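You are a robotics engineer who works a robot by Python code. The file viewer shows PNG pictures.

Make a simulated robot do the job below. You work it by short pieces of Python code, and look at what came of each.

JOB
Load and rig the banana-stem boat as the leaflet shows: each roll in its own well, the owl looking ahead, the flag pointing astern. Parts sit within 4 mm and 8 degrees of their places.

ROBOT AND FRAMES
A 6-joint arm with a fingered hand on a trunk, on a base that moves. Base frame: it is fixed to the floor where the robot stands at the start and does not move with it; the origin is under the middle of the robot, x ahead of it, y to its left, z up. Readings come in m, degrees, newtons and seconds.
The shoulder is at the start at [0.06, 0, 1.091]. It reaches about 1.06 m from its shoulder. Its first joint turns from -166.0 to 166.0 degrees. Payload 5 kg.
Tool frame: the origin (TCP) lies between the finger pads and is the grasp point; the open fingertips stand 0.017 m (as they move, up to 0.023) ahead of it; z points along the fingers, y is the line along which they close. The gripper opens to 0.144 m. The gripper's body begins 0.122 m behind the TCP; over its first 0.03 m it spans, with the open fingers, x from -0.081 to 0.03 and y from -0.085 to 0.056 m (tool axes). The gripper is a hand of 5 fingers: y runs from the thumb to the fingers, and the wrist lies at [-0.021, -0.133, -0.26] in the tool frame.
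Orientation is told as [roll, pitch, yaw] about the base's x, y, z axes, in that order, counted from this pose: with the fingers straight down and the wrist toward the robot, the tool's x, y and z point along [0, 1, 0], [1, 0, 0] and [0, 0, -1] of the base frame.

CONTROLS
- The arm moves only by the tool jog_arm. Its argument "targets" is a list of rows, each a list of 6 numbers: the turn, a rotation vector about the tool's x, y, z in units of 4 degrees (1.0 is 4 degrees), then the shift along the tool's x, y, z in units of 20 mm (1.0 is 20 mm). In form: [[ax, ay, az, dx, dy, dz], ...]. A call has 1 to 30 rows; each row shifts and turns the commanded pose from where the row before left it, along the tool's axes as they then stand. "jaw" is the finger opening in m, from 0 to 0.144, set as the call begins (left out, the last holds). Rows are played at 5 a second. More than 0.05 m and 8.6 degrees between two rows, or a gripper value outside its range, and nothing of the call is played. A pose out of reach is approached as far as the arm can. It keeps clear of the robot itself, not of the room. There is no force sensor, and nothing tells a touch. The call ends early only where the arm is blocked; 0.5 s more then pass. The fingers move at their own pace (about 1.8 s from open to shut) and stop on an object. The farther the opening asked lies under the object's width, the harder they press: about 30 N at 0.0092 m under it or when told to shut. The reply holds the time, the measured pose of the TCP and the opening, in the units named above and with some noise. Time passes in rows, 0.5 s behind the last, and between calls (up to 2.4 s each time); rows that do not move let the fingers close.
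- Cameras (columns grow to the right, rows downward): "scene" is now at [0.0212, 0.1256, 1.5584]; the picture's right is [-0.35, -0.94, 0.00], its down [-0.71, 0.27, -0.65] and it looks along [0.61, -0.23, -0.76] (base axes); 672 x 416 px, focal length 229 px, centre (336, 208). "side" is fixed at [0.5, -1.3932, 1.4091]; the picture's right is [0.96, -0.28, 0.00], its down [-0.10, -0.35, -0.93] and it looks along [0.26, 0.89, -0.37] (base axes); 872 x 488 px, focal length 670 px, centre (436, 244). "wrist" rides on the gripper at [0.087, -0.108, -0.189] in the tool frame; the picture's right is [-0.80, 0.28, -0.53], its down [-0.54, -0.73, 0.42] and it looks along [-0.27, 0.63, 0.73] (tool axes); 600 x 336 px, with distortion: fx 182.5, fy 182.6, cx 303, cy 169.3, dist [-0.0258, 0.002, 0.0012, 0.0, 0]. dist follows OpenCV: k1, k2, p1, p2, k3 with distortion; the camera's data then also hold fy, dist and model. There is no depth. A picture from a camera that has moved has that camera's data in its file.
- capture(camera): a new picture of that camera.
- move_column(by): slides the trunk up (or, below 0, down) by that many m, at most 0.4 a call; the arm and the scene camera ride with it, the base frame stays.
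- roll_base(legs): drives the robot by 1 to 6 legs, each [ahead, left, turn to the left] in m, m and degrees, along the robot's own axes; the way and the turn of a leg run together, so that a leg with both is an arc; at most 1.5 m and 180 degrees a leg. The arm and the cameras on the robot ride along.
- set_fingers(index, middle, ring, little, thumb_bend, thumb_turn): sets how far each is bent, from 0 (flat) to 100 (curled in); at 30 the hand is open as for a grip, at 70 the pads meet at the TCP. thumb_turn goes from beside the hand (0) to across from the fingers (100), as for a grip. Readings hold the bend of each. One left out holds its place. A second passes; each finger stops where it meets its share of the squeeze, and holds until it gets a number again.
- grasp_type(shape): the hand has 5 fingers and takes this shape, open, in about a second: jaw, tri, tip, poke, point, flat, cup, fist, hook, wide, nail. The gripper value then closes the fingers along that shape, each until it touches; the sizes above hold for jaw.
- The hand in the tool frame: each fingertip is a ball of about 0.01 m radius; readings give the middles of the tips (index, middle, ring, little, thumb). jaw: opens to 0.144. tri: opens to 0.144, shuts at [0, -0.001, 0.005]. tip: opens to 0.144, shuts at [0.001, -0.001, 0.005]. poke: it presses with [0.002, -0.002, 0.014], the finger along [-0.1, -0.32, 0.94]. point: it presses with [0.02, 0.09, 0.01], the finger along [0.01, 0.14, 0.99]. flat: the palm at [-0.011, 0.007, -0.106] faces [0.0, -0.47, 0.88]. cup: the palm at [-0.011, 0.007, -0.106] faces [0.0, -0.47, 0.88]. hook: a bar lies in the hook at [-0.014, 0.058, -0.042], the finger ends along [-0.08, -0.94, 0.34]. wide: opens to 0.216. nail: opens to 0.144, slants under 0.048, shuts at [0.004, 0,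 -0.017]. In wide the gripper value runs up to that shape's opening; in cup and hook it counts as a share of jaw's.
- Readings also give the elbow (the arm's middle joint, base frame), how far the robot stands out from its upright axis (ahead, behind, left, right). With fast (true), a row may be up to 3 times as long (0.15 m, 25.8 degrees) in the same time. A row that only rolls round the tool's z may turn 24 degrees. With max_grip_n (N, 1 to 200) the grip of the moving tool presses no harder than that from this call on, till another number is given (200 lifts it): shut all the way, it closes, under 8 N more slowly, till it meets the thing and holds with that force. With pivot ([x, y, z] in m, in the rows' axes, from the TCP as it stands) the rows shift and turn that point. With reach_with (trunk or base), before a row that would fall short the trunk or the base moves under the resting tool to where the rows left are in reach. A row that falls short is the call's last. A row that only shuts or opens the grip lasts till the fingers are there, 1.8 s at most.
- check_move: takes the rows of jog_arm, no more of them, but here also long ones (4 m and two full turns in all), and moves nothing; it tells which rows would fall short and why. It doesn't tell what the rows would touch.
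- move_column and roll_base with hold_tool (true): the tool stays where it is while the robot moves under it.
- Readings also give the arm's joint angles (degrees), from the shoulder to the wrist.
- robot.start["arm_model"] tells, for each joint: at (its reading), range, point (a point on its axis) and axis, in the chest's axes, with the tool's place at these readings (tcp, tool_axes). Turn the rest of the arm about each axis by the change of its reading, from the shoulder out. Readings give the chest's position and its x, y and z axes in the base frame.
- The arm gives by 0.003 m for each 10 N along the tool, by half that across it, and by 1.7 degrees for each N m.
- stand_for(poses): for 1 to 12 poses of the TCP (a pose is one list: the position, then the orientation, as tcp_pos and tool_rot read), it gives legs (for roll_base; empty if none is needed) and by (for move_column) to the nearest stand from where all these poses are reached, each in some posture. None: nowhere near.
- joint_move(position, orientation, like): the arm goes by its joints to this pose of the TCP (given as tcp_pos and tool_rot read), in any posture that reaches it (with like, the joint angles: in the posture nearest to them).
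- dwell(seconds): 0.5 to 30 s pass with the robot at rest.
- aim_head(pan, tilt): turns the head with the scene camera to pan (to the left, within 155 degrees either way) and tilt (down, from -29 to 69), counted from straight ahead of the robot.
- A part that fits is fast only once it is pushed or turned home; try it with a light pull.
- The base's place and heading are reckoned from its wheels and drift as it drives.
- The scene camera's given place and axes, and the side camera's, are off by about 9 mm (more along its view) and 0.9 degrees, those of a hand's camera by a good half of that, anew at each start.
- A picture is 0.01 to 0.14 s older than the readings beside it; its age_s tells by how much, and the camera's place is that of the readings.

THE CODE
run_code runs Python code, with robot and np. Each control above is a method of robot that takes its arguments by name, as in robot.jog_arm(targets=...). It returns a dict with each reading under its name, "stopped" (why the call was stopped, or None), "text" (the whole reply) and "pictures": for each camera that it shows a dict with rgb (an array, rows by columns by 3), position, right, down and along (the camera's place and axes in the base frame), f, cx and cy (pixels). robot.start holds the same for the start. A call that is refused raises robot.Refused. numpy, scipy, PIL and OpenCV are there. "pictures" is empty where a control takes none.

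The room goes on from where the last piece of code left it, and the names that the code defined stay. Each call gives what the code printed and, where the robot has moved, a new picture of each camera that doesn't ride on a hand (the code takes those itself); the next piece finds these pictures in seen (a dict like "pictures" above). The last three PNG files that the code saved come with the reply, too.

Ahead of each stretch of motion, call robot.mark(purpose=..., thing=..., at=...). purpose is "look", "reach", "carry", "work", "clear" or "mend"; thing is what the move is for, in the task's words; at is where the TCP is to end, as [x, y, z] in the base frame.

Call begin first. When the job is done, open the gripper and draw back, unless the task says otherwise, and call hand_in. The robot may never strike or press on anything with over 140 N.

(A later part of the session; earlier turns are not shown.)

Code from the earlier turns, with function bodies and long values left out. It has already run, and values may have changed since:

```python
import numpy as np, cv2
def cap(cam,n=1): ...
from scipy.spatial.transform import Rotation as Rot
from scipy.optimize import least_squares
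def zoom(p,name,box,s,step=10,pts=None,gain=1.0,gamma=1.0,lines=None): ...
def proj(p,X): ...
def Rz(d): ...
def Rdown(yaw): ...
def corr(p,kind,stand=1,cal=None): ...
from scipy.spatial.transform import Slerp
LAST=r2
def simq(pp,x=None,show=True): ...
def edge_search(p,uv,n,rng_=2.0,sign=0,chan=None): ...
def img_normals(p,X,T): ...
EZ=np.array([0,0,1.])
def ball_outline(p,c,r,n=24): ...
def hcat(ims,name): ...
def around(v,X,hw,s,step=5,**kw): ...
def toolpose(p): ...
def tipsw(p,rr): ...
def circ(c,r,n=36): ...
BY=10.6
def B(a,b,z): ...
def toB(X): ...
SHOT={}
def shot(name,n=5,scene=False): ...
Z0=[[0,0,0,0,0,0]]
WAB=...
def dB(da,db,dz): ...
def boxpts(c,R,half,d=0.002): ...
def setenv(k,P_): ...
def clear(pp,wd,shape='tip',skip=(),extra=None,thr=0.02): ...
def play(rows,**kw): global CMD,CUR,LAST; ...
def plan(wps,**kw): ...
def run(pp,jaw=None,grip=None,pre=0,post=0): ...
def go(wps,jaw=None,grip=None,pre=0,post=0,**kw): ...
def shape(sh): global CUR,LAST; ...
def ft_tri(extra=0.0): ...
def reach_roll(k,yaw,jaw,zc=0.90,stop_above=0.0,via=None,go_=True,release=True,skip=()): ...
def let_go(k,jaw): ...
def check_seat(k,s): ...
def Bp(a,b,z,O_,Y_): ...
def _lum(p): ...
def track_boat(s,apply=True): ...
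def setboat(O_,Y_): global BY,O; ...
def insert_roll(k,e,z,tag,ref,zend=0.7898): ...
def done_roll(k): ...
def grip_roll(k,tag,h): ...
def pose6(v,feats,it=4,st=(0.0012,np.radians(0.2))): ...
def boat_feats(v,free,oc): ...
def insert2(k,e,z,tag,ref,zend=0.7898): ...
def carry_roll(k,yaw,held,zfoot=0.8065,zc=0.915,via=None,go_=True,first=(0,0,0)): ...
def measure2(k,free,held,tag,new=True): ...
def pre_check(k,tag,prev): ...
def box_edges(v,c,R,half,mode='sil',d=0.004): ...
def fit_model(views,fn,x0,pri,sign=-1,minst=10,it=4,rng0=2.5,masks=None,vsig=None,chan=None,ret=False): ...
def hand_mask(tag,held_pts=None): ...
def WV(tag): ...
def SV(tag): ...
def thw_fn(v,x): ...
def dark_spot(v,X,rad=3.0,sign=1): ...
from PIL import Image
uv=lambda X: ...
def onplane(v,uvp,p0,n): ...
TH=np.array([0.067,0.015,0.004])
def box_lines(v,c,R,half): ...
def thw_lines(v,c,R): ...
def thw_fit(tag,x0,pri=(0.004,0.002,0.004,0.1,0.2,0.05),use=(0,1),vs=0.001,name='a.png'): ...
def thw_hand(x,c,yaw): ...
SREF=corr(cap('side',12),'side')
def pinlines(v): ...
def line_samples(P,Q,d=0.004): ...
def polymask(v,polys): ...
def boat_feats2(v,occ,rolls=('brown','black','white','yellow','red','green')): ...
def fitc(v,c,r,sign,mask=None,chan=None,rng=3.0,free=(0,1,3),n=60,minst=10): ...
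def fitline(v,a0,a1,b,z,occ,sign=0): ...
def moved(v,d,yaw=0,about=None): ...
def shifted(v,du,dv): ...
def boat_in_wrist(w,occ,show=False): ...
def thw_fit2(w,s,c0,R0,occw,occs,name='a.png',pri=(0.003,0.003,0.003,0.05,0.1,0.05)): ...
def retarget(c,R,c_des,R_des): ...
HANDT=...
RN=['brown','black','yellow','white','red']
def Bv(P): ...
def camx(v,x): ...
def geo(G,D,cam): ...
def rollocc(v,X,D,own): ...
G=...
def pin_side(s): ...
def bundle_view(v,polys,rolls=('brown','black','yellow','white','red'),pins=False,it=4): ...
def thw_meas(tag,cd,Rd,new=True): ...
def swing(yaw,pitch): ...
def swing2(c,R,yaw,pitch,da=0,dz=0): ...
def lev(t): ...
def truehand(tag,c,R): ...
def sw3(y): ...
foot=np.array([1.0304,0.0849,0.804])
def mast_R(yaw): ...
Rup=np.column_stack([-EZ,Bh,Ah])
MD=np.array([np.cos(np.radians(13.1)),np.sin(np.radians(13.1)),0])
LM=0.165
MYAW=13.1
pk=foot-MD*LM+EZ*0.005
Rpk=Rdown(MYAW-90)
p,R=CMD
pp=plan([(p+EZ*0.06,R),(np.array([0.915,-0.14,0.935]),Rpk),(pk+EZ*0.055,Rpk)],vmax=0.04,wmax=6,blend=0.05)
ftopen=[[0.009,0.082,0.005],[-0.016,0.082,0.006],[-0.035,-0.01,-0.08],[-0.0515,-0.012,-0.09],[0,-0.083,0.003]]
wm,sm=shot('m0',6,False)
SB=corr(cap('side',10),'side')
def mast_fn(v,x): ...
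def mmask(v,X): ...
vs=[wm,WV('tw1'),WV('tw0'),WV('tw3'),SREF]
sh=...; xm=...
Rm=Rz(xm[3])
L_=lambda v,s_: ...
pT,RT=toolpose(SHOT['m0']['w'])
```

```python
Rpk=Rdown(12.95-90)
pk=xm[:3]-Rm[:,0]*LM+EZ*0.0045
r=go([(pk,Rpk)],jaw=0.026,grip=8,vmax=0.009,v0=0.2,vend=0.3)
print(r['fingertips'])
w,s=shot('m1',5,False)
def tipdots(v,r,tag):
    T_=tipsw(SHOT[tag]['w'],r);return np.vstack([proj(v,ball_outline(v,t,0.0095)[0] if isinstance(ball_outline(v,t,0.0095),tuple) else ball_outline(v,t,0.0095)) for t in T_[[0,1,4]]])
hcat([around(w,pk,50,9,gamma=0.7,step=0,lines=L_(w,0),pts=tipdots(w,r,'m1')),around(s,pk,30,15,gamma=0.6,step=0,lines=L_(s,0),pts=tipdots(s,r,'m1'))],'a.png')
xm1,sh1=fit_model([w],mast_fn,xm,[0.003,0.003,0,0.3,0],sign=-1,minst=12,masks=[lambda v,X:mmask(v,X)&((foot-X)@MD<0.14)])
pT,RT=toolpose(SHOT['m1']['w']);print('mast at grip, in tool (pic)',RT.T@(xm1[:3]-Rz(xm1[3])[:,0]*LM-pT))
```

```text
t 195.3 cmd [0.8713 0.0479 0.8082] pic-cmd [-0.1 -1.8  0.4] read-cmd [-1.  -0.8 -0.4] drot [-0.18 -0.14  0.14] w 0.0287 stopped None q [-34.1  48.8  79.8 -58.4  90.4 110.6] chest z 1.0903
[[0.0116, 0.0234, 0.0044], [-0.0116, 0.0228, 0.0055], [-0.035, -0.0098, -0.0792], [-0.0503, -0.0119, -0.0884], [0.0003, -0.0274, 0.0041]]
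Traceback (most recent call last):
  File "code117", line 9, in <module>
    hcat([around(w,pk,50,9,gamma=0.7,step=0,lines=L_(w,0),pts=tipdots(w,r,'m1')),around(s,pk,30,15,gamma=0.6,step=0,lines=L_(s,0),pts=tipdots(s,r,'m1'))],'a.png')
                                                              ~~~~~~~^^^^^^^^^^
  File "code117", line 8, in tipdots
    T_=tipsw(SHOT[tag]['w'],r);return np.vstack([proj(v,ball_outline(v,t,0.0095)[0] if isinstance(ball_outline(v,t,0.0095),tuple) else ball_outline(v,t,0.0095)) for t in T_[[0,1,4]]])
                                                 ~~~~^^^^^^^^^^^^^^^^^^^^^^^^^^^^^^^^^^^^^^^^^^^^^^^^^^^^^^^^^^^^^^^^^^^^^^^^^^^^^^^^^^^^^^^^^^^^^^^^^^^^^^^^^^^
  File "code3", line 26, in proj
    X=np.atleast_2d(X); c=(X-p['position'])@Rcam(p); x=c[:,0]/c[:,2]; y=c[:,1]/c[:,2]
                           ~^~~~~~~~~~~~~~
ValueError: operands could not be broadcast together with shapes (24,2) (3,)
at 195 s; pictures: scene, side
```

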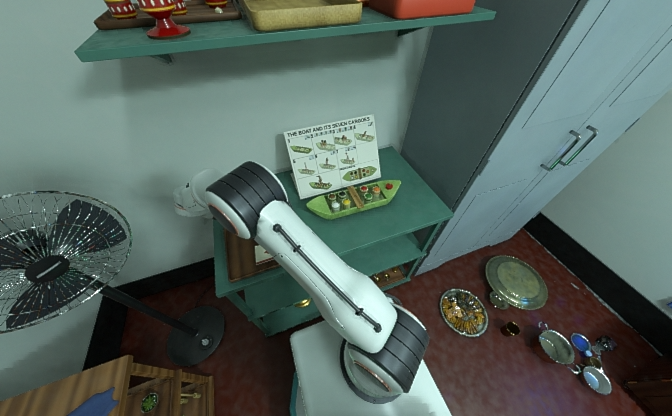

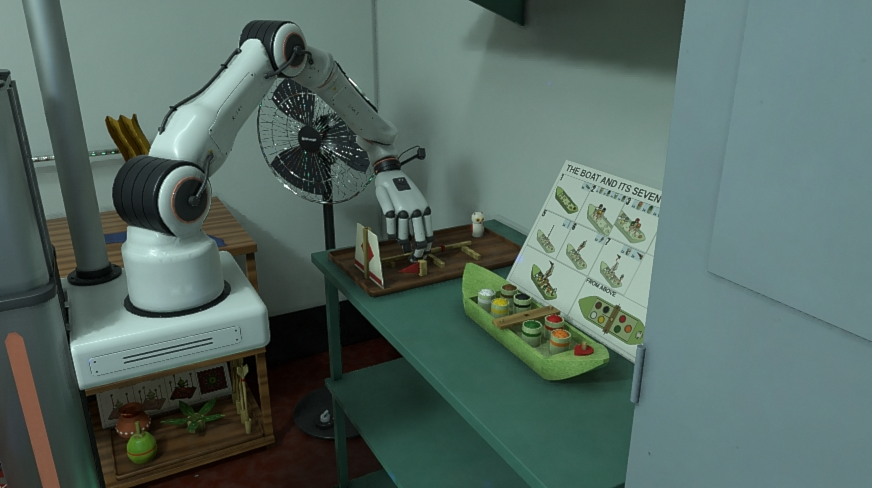

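```python
def tipdots(v,r,tag):
    T_=tipsw(SHOT[tag]['w'],r);return np.vstack([ball_outline(v,t,0.0095) for t in T_[[0,1,4]]])
hcat([around(w,pk,50,9,gamma=0.7,step=0,lines=L_(w,0),pts=tipdots(w,r,'m1')),around(s,pk,30,15,gamma=0.6,step=0,lines=L_(s,0),pts=tipdots(s,r,'m1'))],'a.png')
xm1,sh1=fit_model([w],mast_fn,xm,[0.003,0.003,0,0.3,0],sign=-1,minst=12,masks=[lambda v,X:mmask(v,X)&((foot-X)@MD<0.14)])
pT,RT=toolpose(SHOT['m1']['w']);print('mast at grip, in tool (pic)',RT.T@(xm1[:3]-Rz(xm1[3])[:,0]*LM-pT))
```

```text
fit [ 1.0322  0.0846  0.8037 12.8641  0.0068] sd [0.0003 0.0002 0.1336] n [28] res 0.04 view shifts [[0.0, 0.0, 0.0]]
mast at grip, in tool (pic) [ 0.0006 -0.0018  0.0049]
at 195 s; pictures: a.png
```

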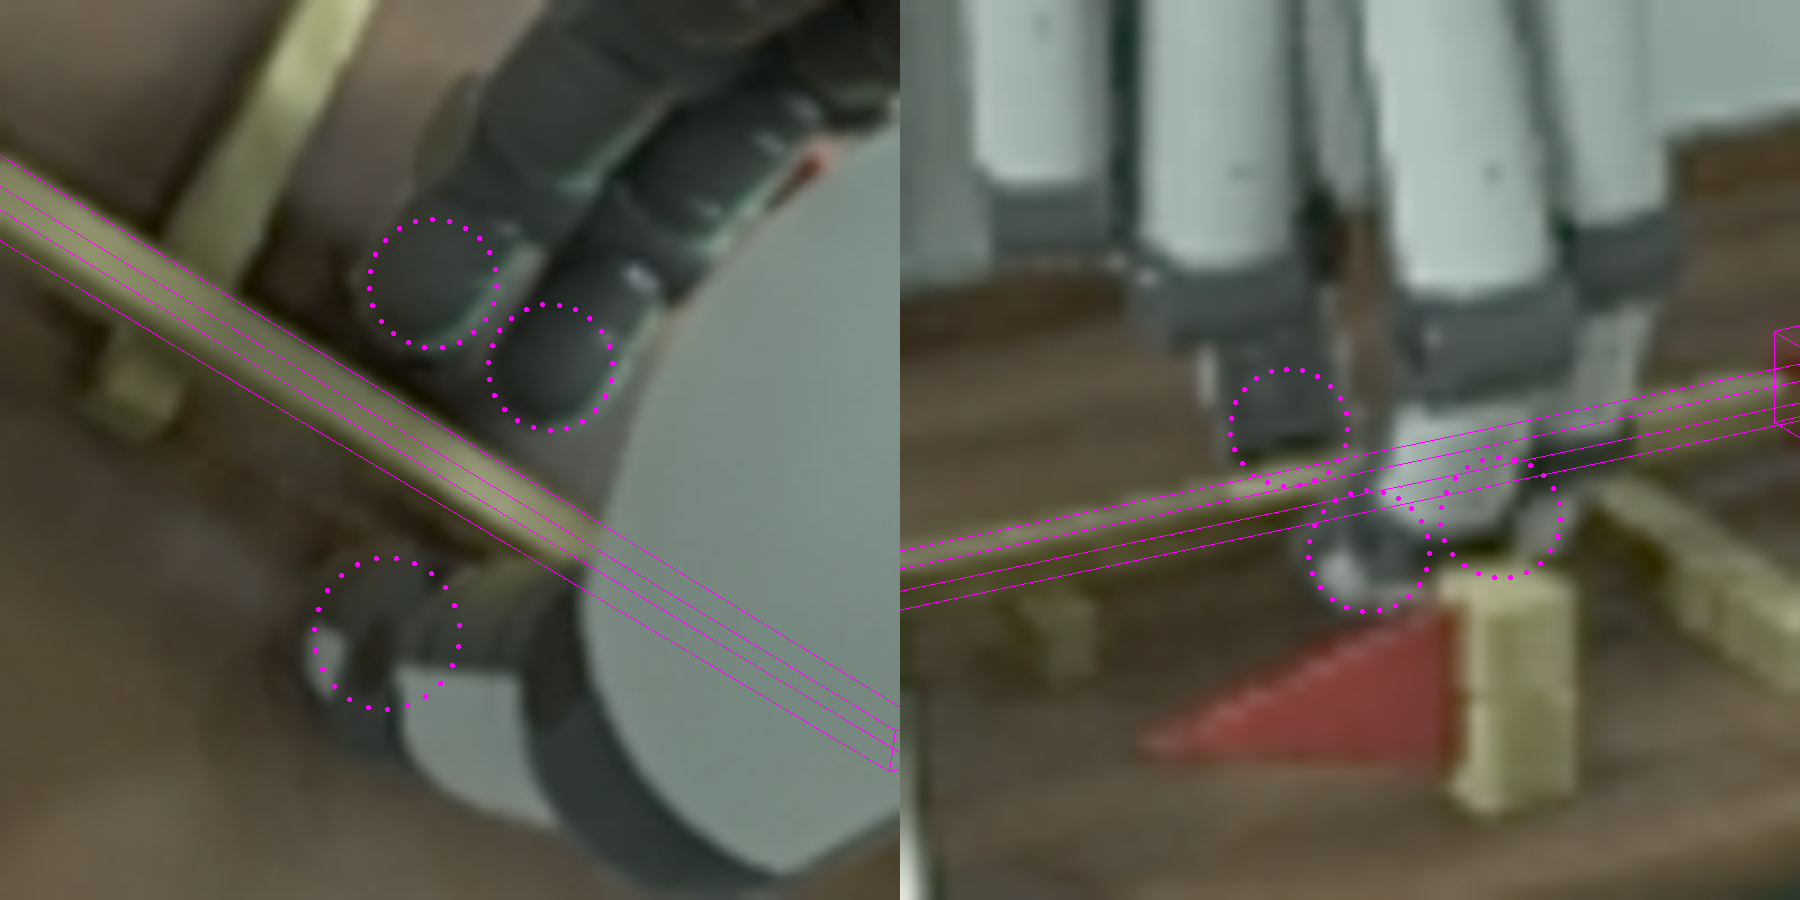

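```python
r=play(Z0*3,jaw=0.0,max_grip_n=7)
print(r['fingertips'])
w,s=shot('m2',5,False)
hcat([around(w,pk+MD*0.04,90,5,gamma=0.7,step=0,lines=L_(w,0),pts=tipdots(w,r,'m2')),around(s,pk,60,7.5,gamma=0.6,step=0,lines=L_(s,0),pts=tipdots(s,r,'m2'))],'a.png')
```

```text
t 197.2 cmd [0.8713 0.0479 0.8082] pic-cmd [-0.9 -1.6  1.8] read-cmd [ 1.4 -1.2 -0.2] drot [-0.16 -0.04  0.15] w 0.0029 stopped None q [-34.1  48.8  79.7 -58.4  90.4 110.5] chest z 1.0903
[[0.0124, 0.0104, 0.0061], [-0.0126, 0.0109, 0.0065], [-0.0351, -0.0098, -0.0851], [-0.0508, -0.0099, -0.0932], [0.0004, -0.0143, 0.0042]]
at 197 s; pictures: scene, side, a.png
```

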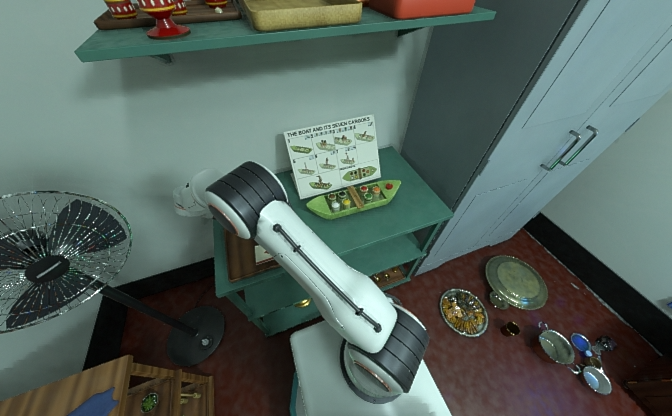

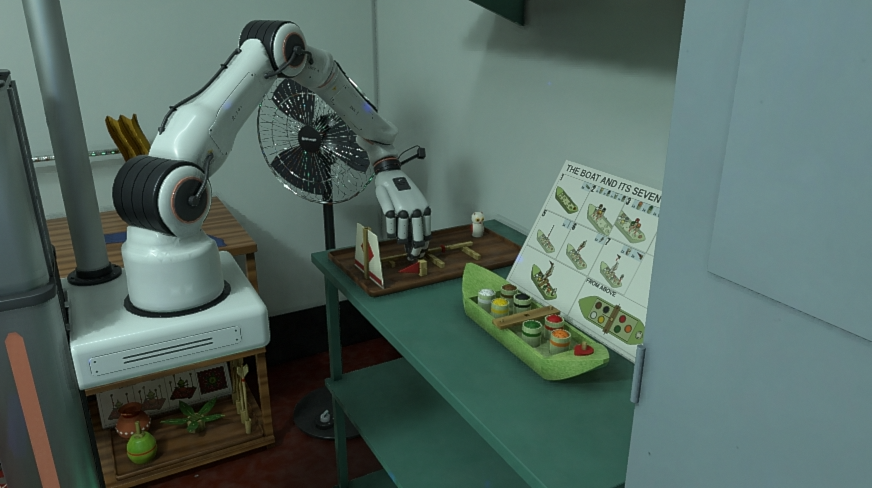

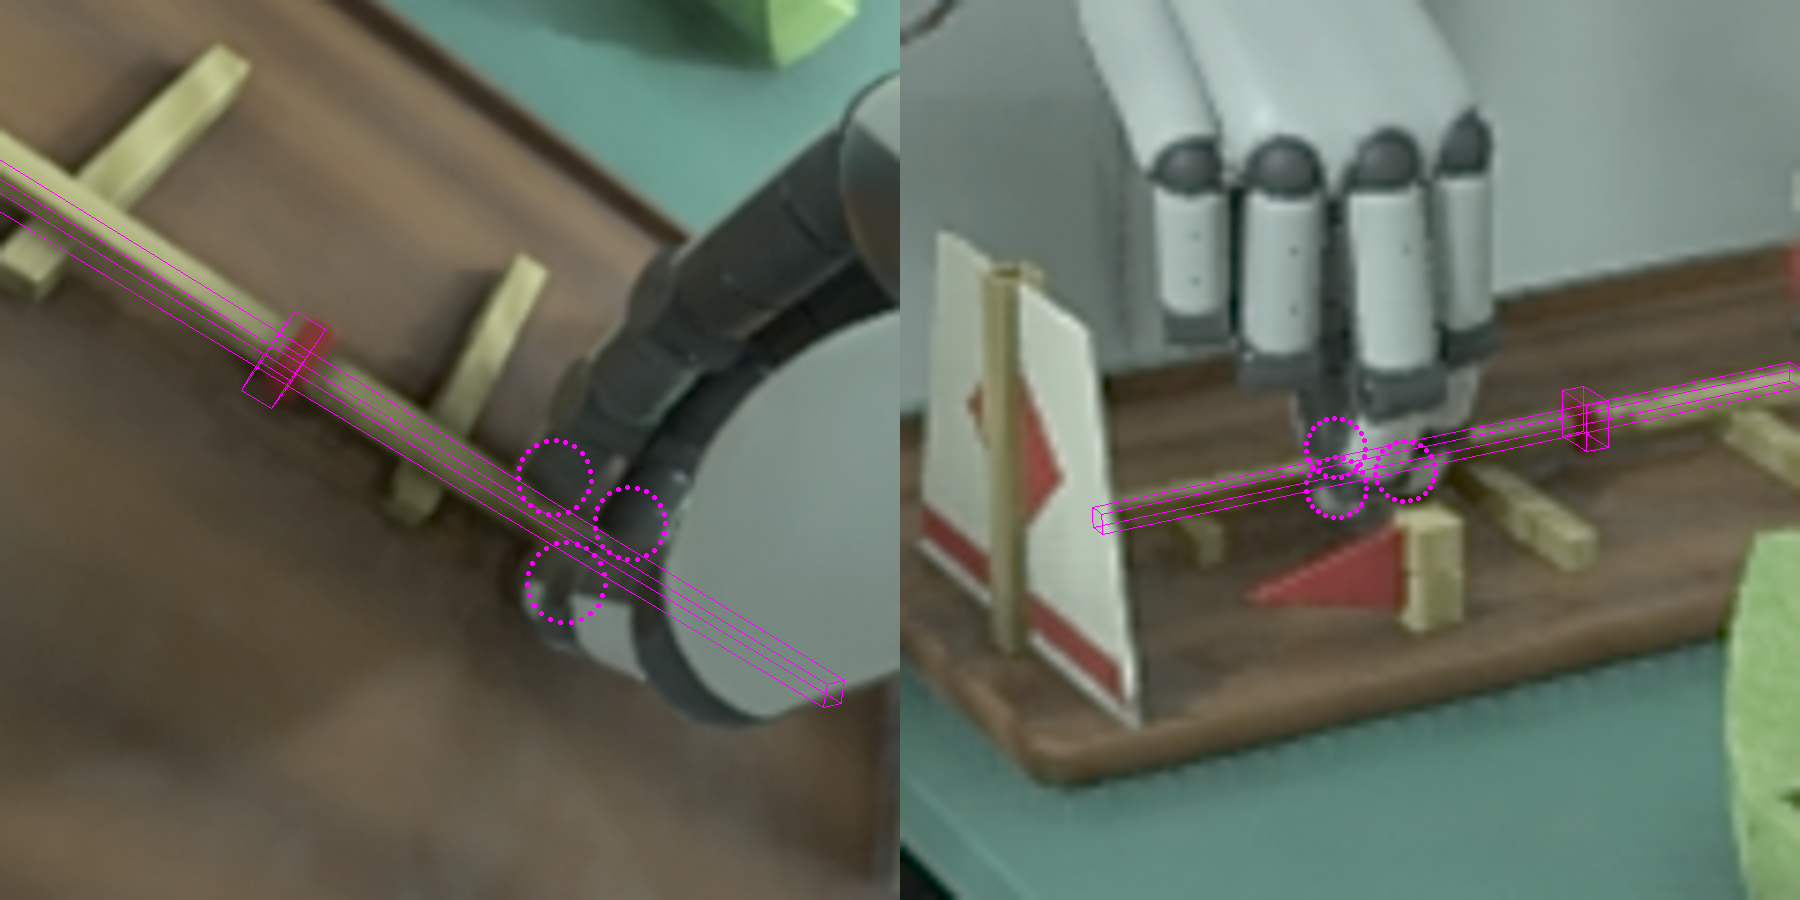

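```python
p,R=CMD
robot.mark(purpose='carry',thing='mast',at=[float(x) for x in B(-0.005,0,0.7864+LM)])
r=go([(p+EZ*0.04,R)],vmax=0.012,v0=0.3,vend=0.7)
print(r['fingertips'])
w,s=shot('m3',6,False)
MW=0.0036
def mast_pose(x,pT,RT):
    Rr=Rot.from_rotvec([0,x[3],x[4]]).as_matrix()@Rot.from_rotvec([x[5],0,0]).as_matrix()
    g=np.array([0,x[1],x[2]]);return pT+RT@(g+Rr[:,0]*x[0]),RT@Rr
def mast_samples(v,f,R,top=0.256):
    X,T=box_edges(v,f-R[:,0]*top/2,R,(top/2,MW,MW),'sil',0.002)
    X2,T2=box_edges(v,f-R[:,0]*0.0818,R,(0.004,0.0068,0.0068),'sil',0.002)
    t=(f-X)@R[:,0];ok=np.abs(t-0.0818)>0.009
    lat=np.linalg.norm(np.cross(X2-f,R[:,0]),axis=1)
    return X,T,ok,X2,T2
def mast_lines(v,f,R): return box_lines(v,f-R[:,0]*0.128,R,(0.128,MW,MW))+box_lines(v,f-R[:,0]*0.0818,R,(0.004,0.0068,0.0068))
pT,RT=toolpose(SHOT['m3']['w'])
def mfn(v,x): return mast_samples(v,*mast_pose(x,pT,RT))[:2]
def mk(tmaxw,x):
    def m(v,X):
        f,R=mast_pose(x,pT,RT);t=(f-X)@R[:,0]
        return (np.abs(t-0.0818)>0.009)&((t<0.14)|((t>0.2)&(t<0.24)&('dist' not in v)))
    return m
x0=[0.166,-0.002,0.005,0,0.035,0]
xg,sh=fit_model([w,s],mfn,x0,[0.003,0.002,0.002,0.05,0.05,0],sign=-1,minst=10,masks=[mk(0,x0)]*2,vsig=[0,0.001],it=6,rng0=3.5)
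f_,Rm_=mast_pose(xg,pT,RT);print(np.degrees(xg[3:]))
hcat([around(w,f_-Rm_[:,0]*0.08,90,5,gamma=0.7,step=0,lines=mast_lines(w,f_,Rm_)),around(s,f_-Rm_[:,0]*0.12,60,7.5,gamma=0.6,step=0,lines=mast_lines(s,f_+sh[1],Rm_))],'a.png')
hcat([around(w,f_,15,25,gamma=0.7,step=0),around(w,f_-Rm_[:,0]*0.0818,15,25,gamma=0.7,step=0,lines=mast_lines(w,f_,Rm_))],'b.png')
```

```text
t 198.7 cmd [0.8713 0.0479 0.8482] pic-cmd [-0.4 -3.9 -0.1] read-cmd [ 0.7 -1.3 -0.7] drot [-0.19 -0.06  0.16] w 0.0041 stopped None q [-34.1  45.1  80.  -59.5  94.2 107.2] chest z 1.0902
[[0.0124, 0.0104, 0.0061], [-0.0126, 0.0109, 0.0065], [-0.036, -0.0075, -0.0932], [-0.0522, -0.0075, -0.1001], [0.0004, -0.0143, 0.0042]]
  fit [ 0.164  -0.0021  0.0058 -0.026   0.0558  0.    ] sd [0.0004 0.0005 0.0008 0.0017 0.0025] n [46, 140] res 0.17 view shifts [[0.0, 0.0, 0.0], [-0.1, -0.1, -0.1]]
[-1.488   3.1993  0.    ]
at 199 s; pictures: scene, side, a.png, b.png
```

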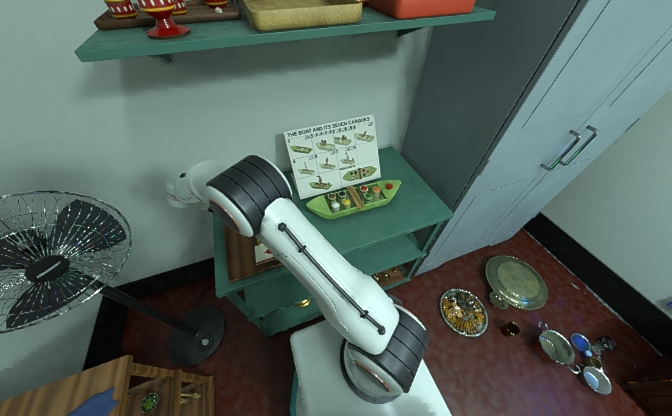

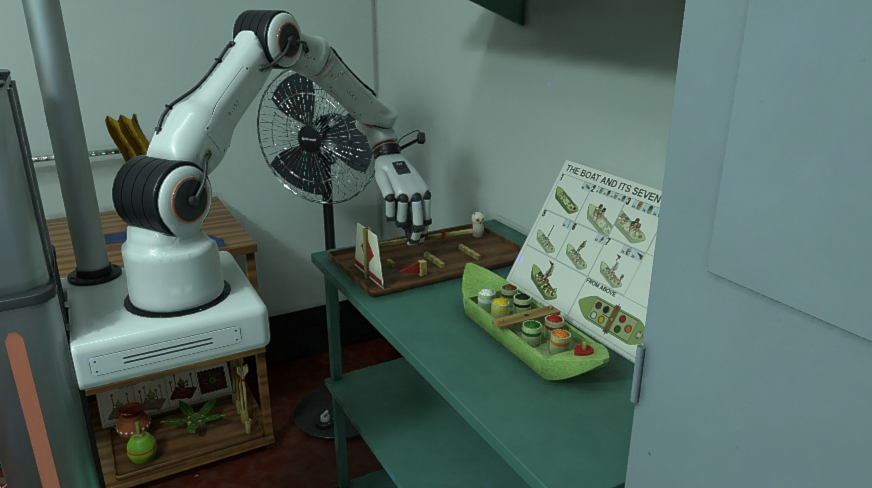

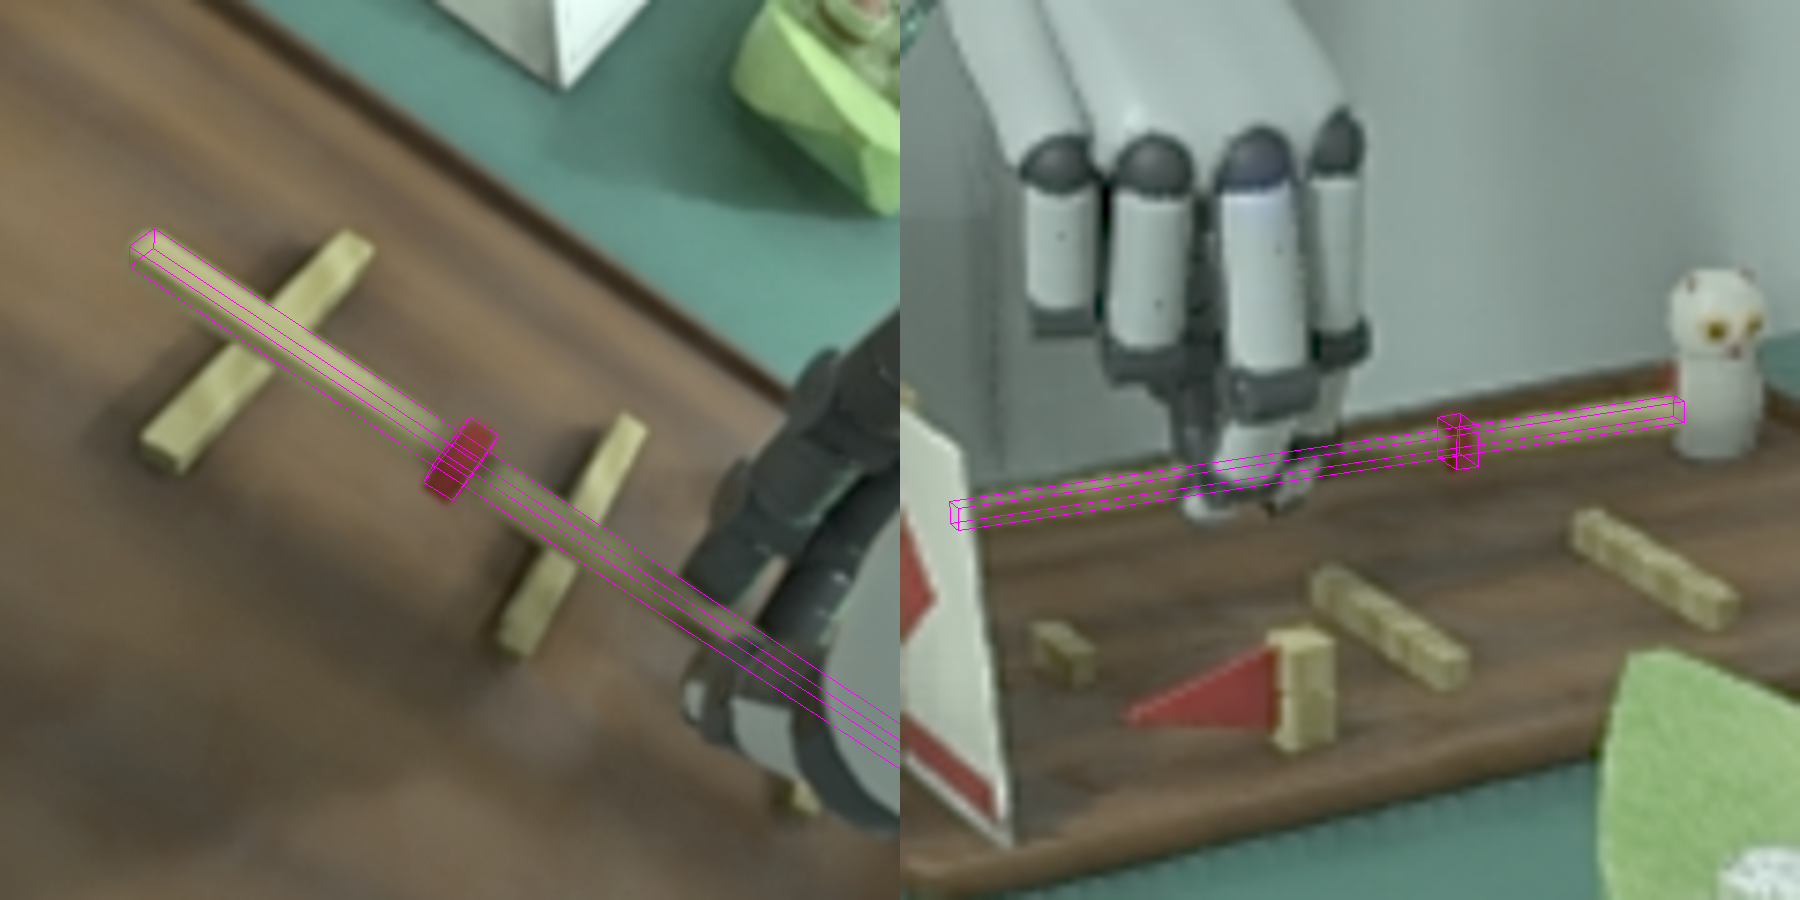

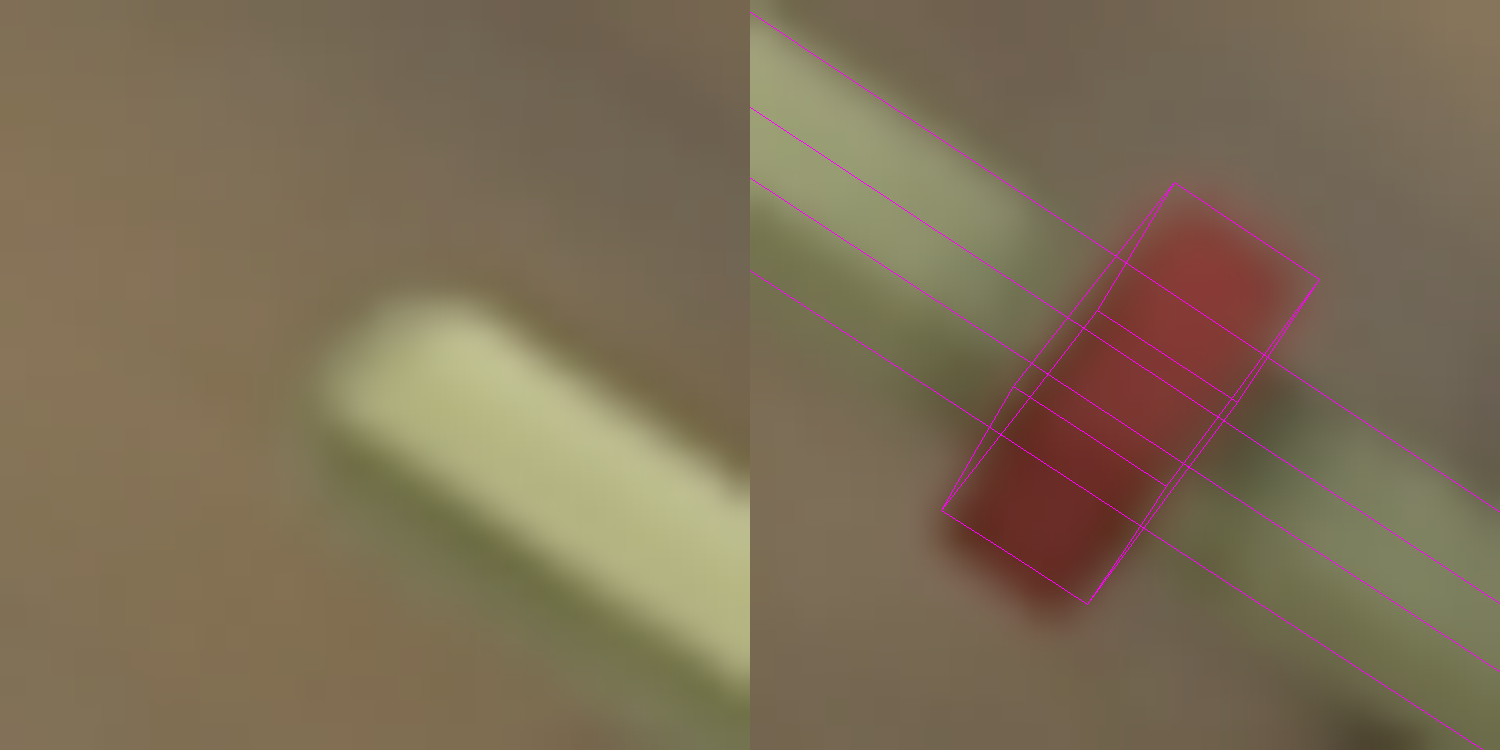

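```python
MW=0.0039
xg,sh=fit_model([w,s],mfn,xg,[0.003,0.002,0.002,0.05,0.05,0],minst=5,masks=[mk(0,xg)]*2,vsig=[0,0.001],it=6,rng0=3.0,chan=(0.8,-1,0.2))
f_,Rm_=mast_pose(xg,pT,RT);print(np.degrees(xg[3:]))
hcat([around(w,f_-Rm_[:,0]*0.06,70,6.5,gamma=0.7,step=0,lines=mast_lines(w,f_,Rm_)),around(s,f_-Rm_[:,0]*0.12,60,7.5,gamma=0.6,step=0,lines=mast_lines(s,f_+sh[1],Rm_))],'a.png')
fT,RrT=mast_pose(xg,np.zeros(3),np.eye(3))
def mast_hand(ft,Rm):
    R=Rm@RrT.T;return ft-R@fT,R
hov=mast_hand(B(-0.0002,-0.0002,0.8277+0.022),Rup)
p,R=CMD
sl=Slerp([0,1],Rot.from_matrix([R,hov[1]]))
wps=[(p+np.array([0.0,-0.005,0.07]),sl(0.08).as_matrix()),(np.array([0.905,-0.10,1.035]),sl(0.55).as_matrix()),(hov[0]+dB(-0.05,-0.01,0.045),sl(0.97).as_matrix()),hov]
pp=plan(wps,vmax=0.034,wmax=6.5,blend=0.05)
exm={'m%d'%i:(*(fT-RrT[:,0]*t),0.006) for i,t in enumerate(np.linspace(0,0.256,27))}
print(len(pp),clear(pp,r['fingertips'],'tri',skip=('mast',),extra=exm,thr=0.05))
q=simq(pp);print(q.round(0)[::2])
print([ (toB(p_+R_@fT)*1000).round(0).tolist() for p_,R_ in pp])
```

```text
fit [ 0.1642 -0.0021  0.0058 -0.0218  0.0502  0.    ] sd [0.0005 0.0009 0.0013 0.0097 0.0067] n [44, 15] res 0.1 view shifts [[-0.0, -0.0, 0.0], [0.0, -0.1, -0.2]]
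[-1.2492  2.8777  0.    ]
22 {'boat': (42.3, 'm0', 21), 'sail': (36.4, 'm26', 1), 'in_brown': (46.5, 'm0', 17), 'in_black': (30.2, 'm0', 20), 'in_yellow': (29.1, 'm0', 20), 'in_white': (48.0, 'm0', 17), 'in_red': (36.4, 'm0', 21), 'in_green': (36.2, 'm0', 21), 'thwart': (16.0, 'm0', 21)}
rows 22 q end [  -8.   30.  119. -139.   87.   34.] min [ -34.   26.   71. -139.   87.   28.] max [ -8.  45. 119. -62. 124. 102.] err 0.0 sv 7.8 step 8.6
[[ -34.   45.   78.  -62.   99.  102.    0.    9.]
 [ -34.   43.   74.  -71.  110.   86.    0.    8.]
 [ -34.   44.   71.  -81.  119.   69.    0.    8.]
 [ -33.   44.   72.  -90.  123.   55.    0.    8.]
 [ -33.   42.   75.  -98.  124.   43.    0.    8.]
 [ -32.   40.   80. -104.  121.   35.    0.    9.]
 [ -29.   36.   89. -108.  115.   31.    0.   11.]
 [ -26.   32.   99. -113.  106.   29.    0.   12.]
 [ -21.   28.  108. -120.   98.   28.    0.   13.]
 [ -15.   26.  116. -130.   91.   28.    0.   14.]
 [ -10.   29.  118. -136.   88.   33.    0.   14.]]
[[-432.0, 129.0, 853.0], [-435.0, 128.0, 876.0], [-430.0, 126.0, 892.0], [-426.0, 123.0, 895.0], [-418.0, 118.0, 896.0], [-407.0, 113.0, 898.0], [-395.0, 106.0, 899.0], [-381.0, 99.0, 901.0], [-367.0, 90.0, 903.0], [-350.0, 81.0, 905.0], [-331.0, 71.0, 905.0], [-305.0, 61.0, 904.0], [-274.0, 52.0, 901.0], [-241.0, 42.0, 897.0], [-207.0, 32.0, 894.0], [-171.0, 23.0, 892.0], [-135.0, 14.0, 892.0], [-98.0, 5.0, 891.0], [-64.0, -4.0, 888.0], [-33.0, -3.0, 876.0], [-14.0, -1.0, 861.0], [-0.0, -0.0, 850.0]]
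at 199 s; pictures: a.png
```

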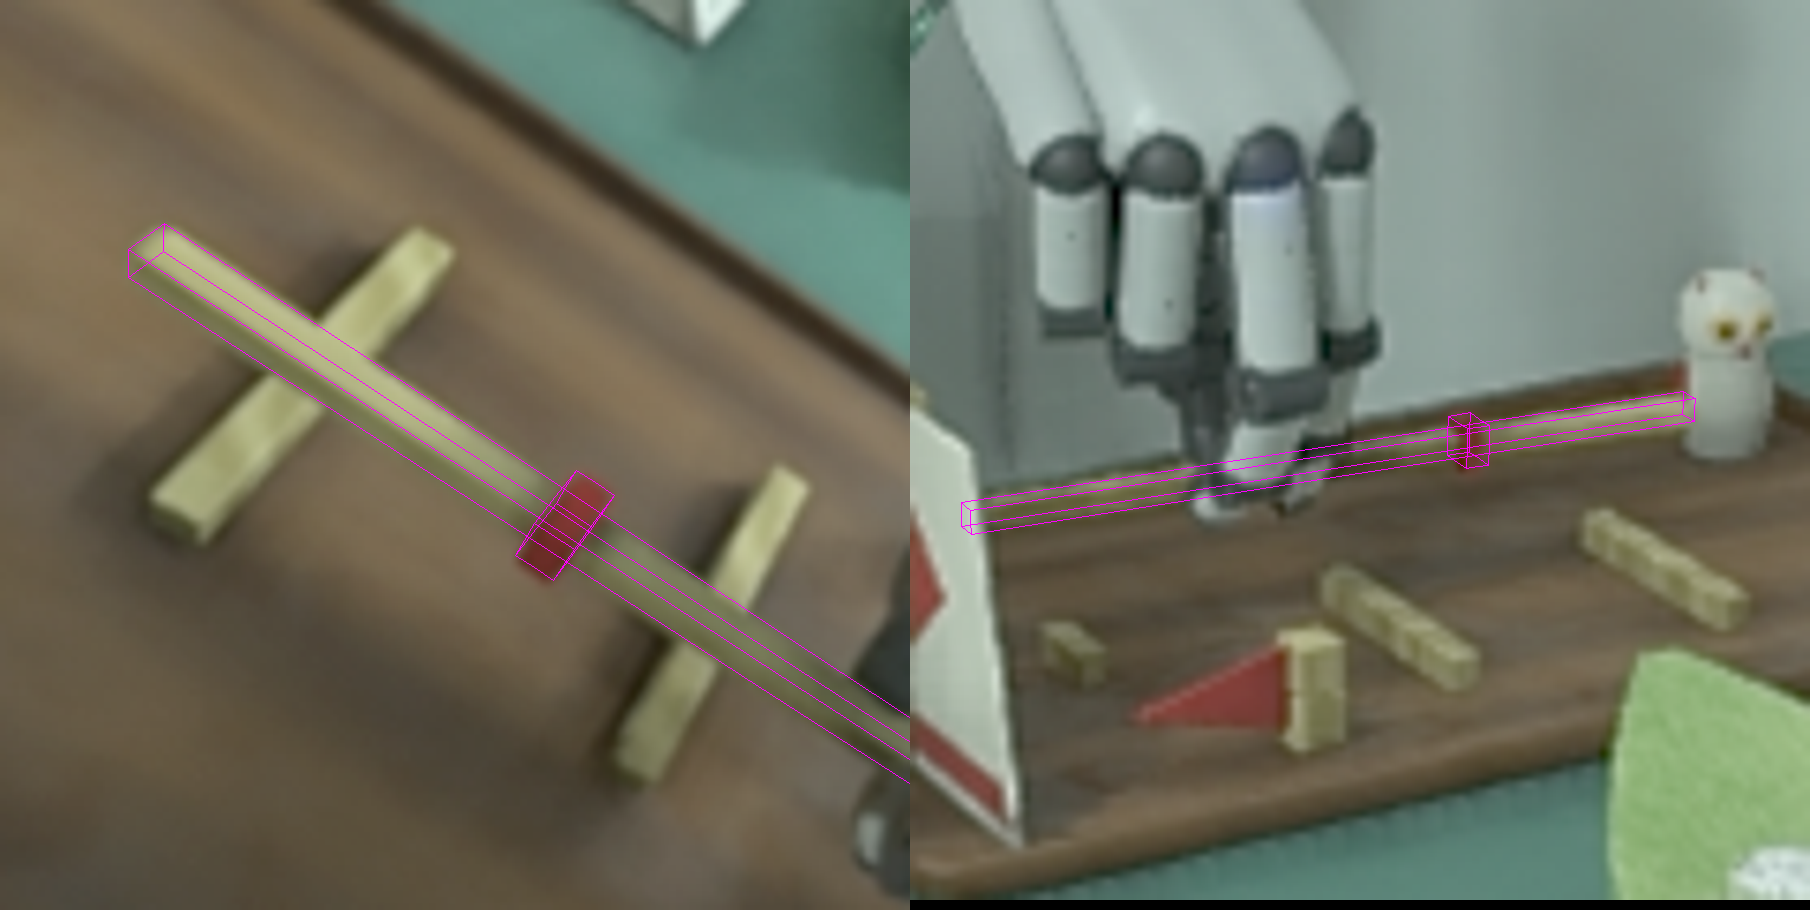

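```python
hov=mast_hand(B(-0.0002,-0.0002,0.8277+0.012),Rup)
wps[2]=(hov[0]+dB(-0.04,-0.008,0.052),sl(0.97).as_matrix());wps[3]=hov
pp=plan(wps,vmax=0.034,wmax=6.5,blend=0.05,vend=0.25)
print(len(pp),clear(pp,r['fingertips'],'tri',skip=('mast',),extra=exm,thr=0.03))
r=run(pp)
print(r['fingertips'])
w,s=shot('m4',8,False)
Image.fromarray(w['rgb']).resize((1500,840),Image.LANCZOS).save('w.png')
pT,RT=toolpose(SHOT['m4']['w']);f_,Rm_=mast_pose(xg,pT,RT)
HL=lambda v:thw_lines(v,B(-0.0002,-0.0002,0.8237),Rdown(BY-90))
hcat([around(w,f_+EZ*0.02,70,6.5,gamma=0.7,step=0,lines=mast_lines(w,f_,Rm_)+HL(w)),around(s,f_+EZ*0.11,90,5,gamma=0.7,step=0,lines=mast_lines(s,f_,Rm_)+HL(s))],'a.png')
```

```text
23 {'in_black': (27.4, 'm0', 20), 'in_yellow': (26.3, 'm0', 20), 'thwart': (6.1, 'm0', 22)}
t 203.8 cmd [ 0.9839 -0.3612  1.0039] pic-cmd [ 0.  -1.5  1. ] read-cmd [ 0.4 -0.3  2.6] drot [-0.17 -0.17  0.43] w 0.0033 stopped None q [  -8.    31.3  118.5 -139.6   88.    35.2] chest z 1.0902
[[0.0124, 0.0104, 0.0061], [-0.0121, 0.0094, 0.0046], [-0.036, -0.0075, -0.0932], [-0.0522, -0.0075, -0.1001], [0.0004, -0.0143, 0.0042]]
at 204 s; pictures: scene, side, w.png, a.png
```

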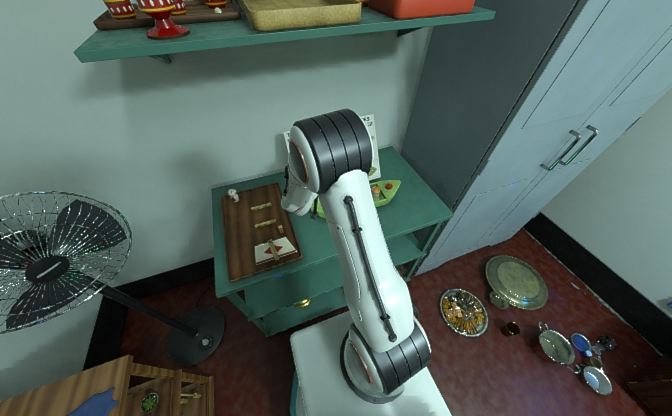

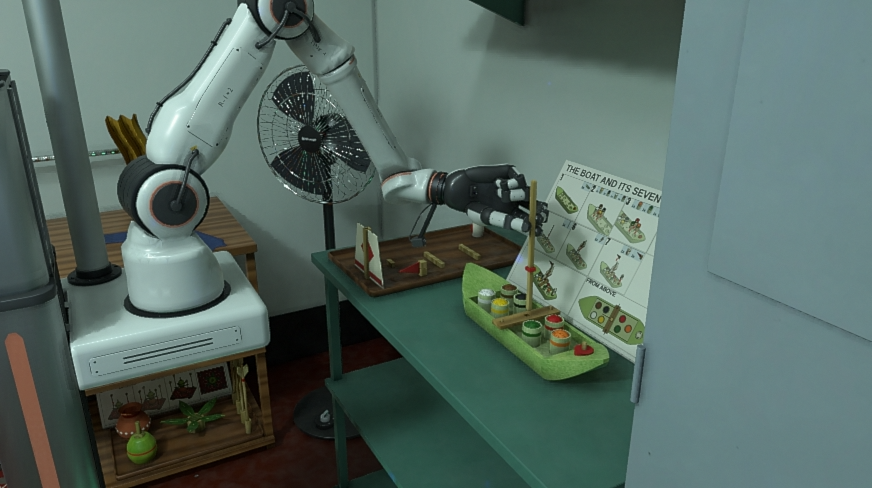

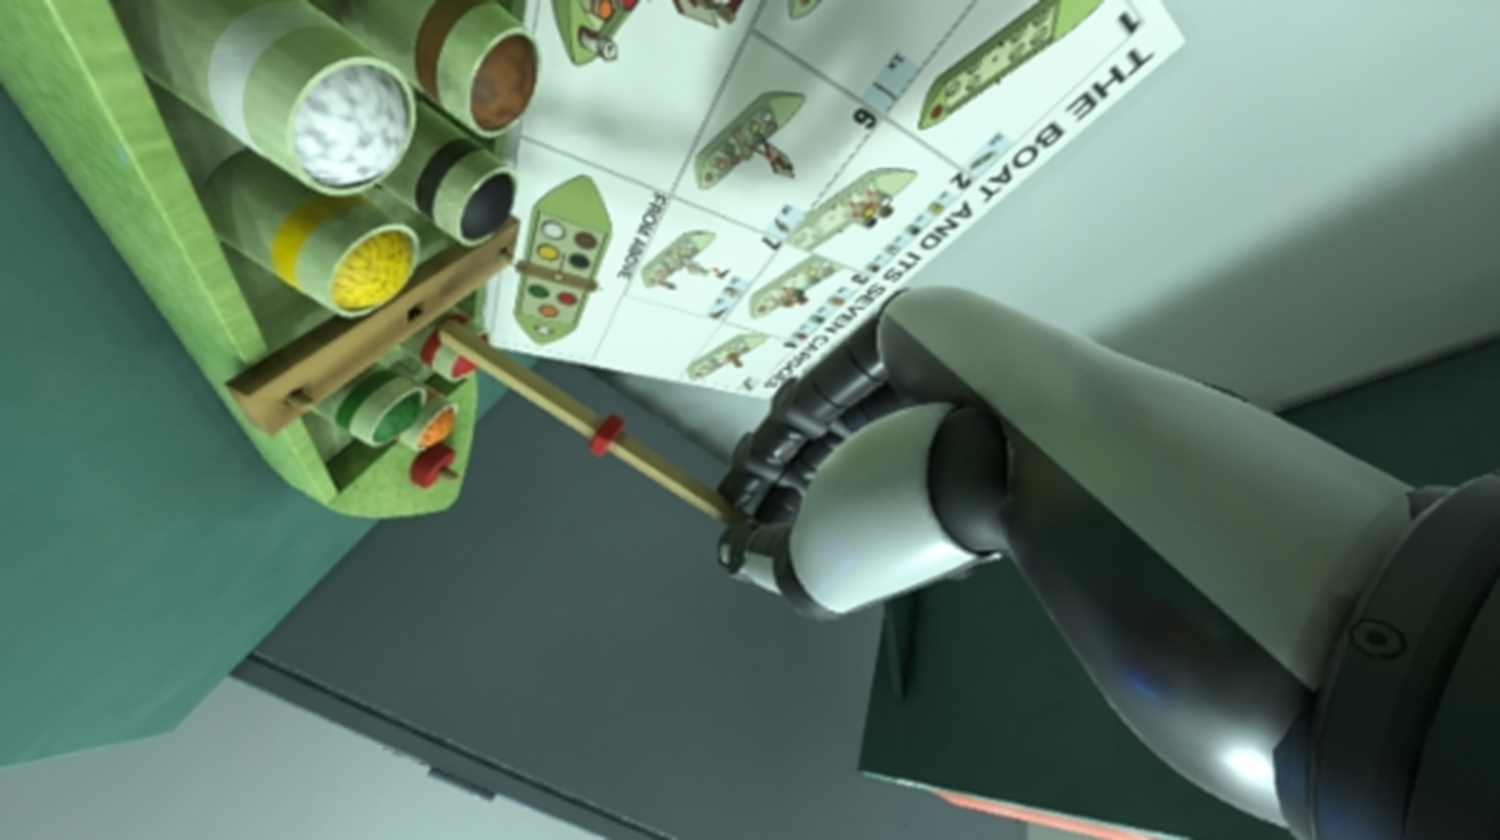

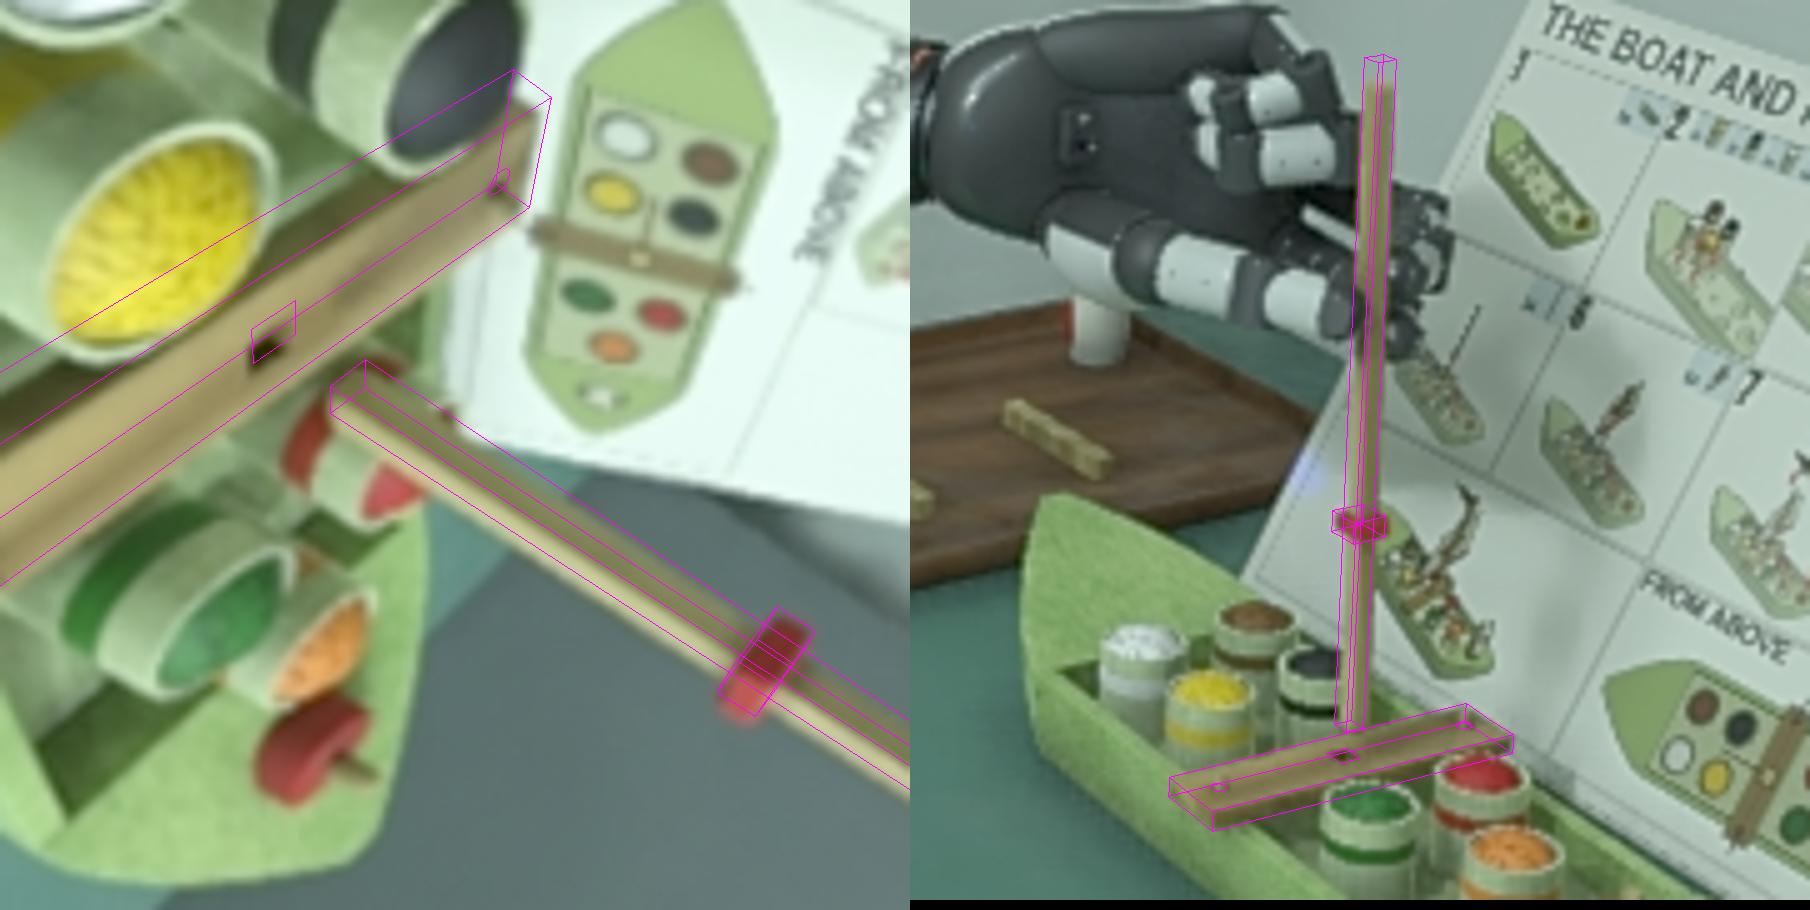

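```python
CTH=B(-0.0002,-0.0002,0.8237);RTH=Rdown(BY-90)@Rot.from_rotvec(np.radians([0,0,0.2])).as_matrix()
def refit(v,featfn,occ,prior=(0.4,2.5),it=6,rng0=4.0,x0=None,minst=9):
    x=np.zeros(6) if x0 is None else np.array(x0,float);cs=np.r_[[prior[0]]*3,[prior[1]]*3]
    for k in range(it):
        vv=camx(v,x);Mm=[]
        for X,T,ok,kw in featfn(vv):
            if len(X)==0: continue
            uv_,nn=img_normals(vv,X,T);off,st=edge_search(vv,uv_,nn,rng_=rng0 if k<2 else(2 if k<4 else 1.25),**kw)
            ok=ok&(st>minst)&occ(vv,X);Mm.append((X[ok],(uv_+off[:,None]*nn)[ok],nn[ok]))
        X_,m_,n_=[np.vstack([m[i] for m in Mm]) for i in range(3)];sg=1.0 if k<2 else 0.35
        def f(y):
            r_=((proj(camx(v,y),X_)-m_)*n_).sum(1)/sg
            return np.r_[np.sign(r_)*np.sqrt(np.log1p((2*r_)**2))/2,y/cs]
        x=least_squares(f,x).x
    print('  view corr',x.round(2),[len(m[0]) for m in Mm],np.median(np.abs(((proj(camx(v,x),X_)-m_)*n_).sum(1))).round(2))
    return camx(v,x),x,proj(camx(v,x),X_)
RC={k:Bv([G[2*i],G[2*i+1],G[10]])[0] for i,k in enumerate(RN)}
def boat_feats3(v):
    F=[];D=dict(rolls=list(WAB),pins=False)
    for k in RN:
        c=RC[k];d=v['position']-c;dh=np.r_[d[:2],0]/np.hypot(*d[:2])
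        X,T=circ(c,0.0171,48);dd=(X-c)@dh/0.0171
        F.append((X,T,(dd<-0.1)&rollocc(v,X,D,k),dict(sign=0)))
        if k!='white':
            X,T=circ(c,G[11]/1000,48);dd=(X-c)@dh/0.015
            F.append((X,T,(dd>0)&rollocc(v,X,D,k),dict(sign=1) if k!='yellow' else dict(chan=(0,0,1))))
    X,T=box_edges(v,CTH,RTH,TH,'all',0.002);F.append((X,T,rollocc(v,X,D,None),dict(sign=0)))
    return F
mpoly=cv2.convexHull(np.vstack(box_lines(w,f_-Rm_[:,0]*0.12,Rm_,(0.123,0.007,0.007))).astype(np.float32))[:,0]
occ=polymask(w,HANDT+[mpoly])
# start from the hole's spot
hs=dark_spot(w,CTH+EZ*0.004,5)[0];print(hs,proj(w,CTH+EZ*0.004))
wb,xw,pts=refit(w,boat_feats3,occ)
zoom(wb,'a.png',(60,0,240,200),7,step=0,pts=pts,lines=thw_lines(wb,CTH,RTH)[-3:],gamma=0.8)
```

```text
[165.2496 124.4163] [[166.6971 121.5828]]
  view corr [-0.1   0.3   0.15  1.21 -2.11 -2.73] [18, 24, 19, 24, 22, 8, 22, 8, 9, 130] 0.25
at 204 s; pictures: a.png
```

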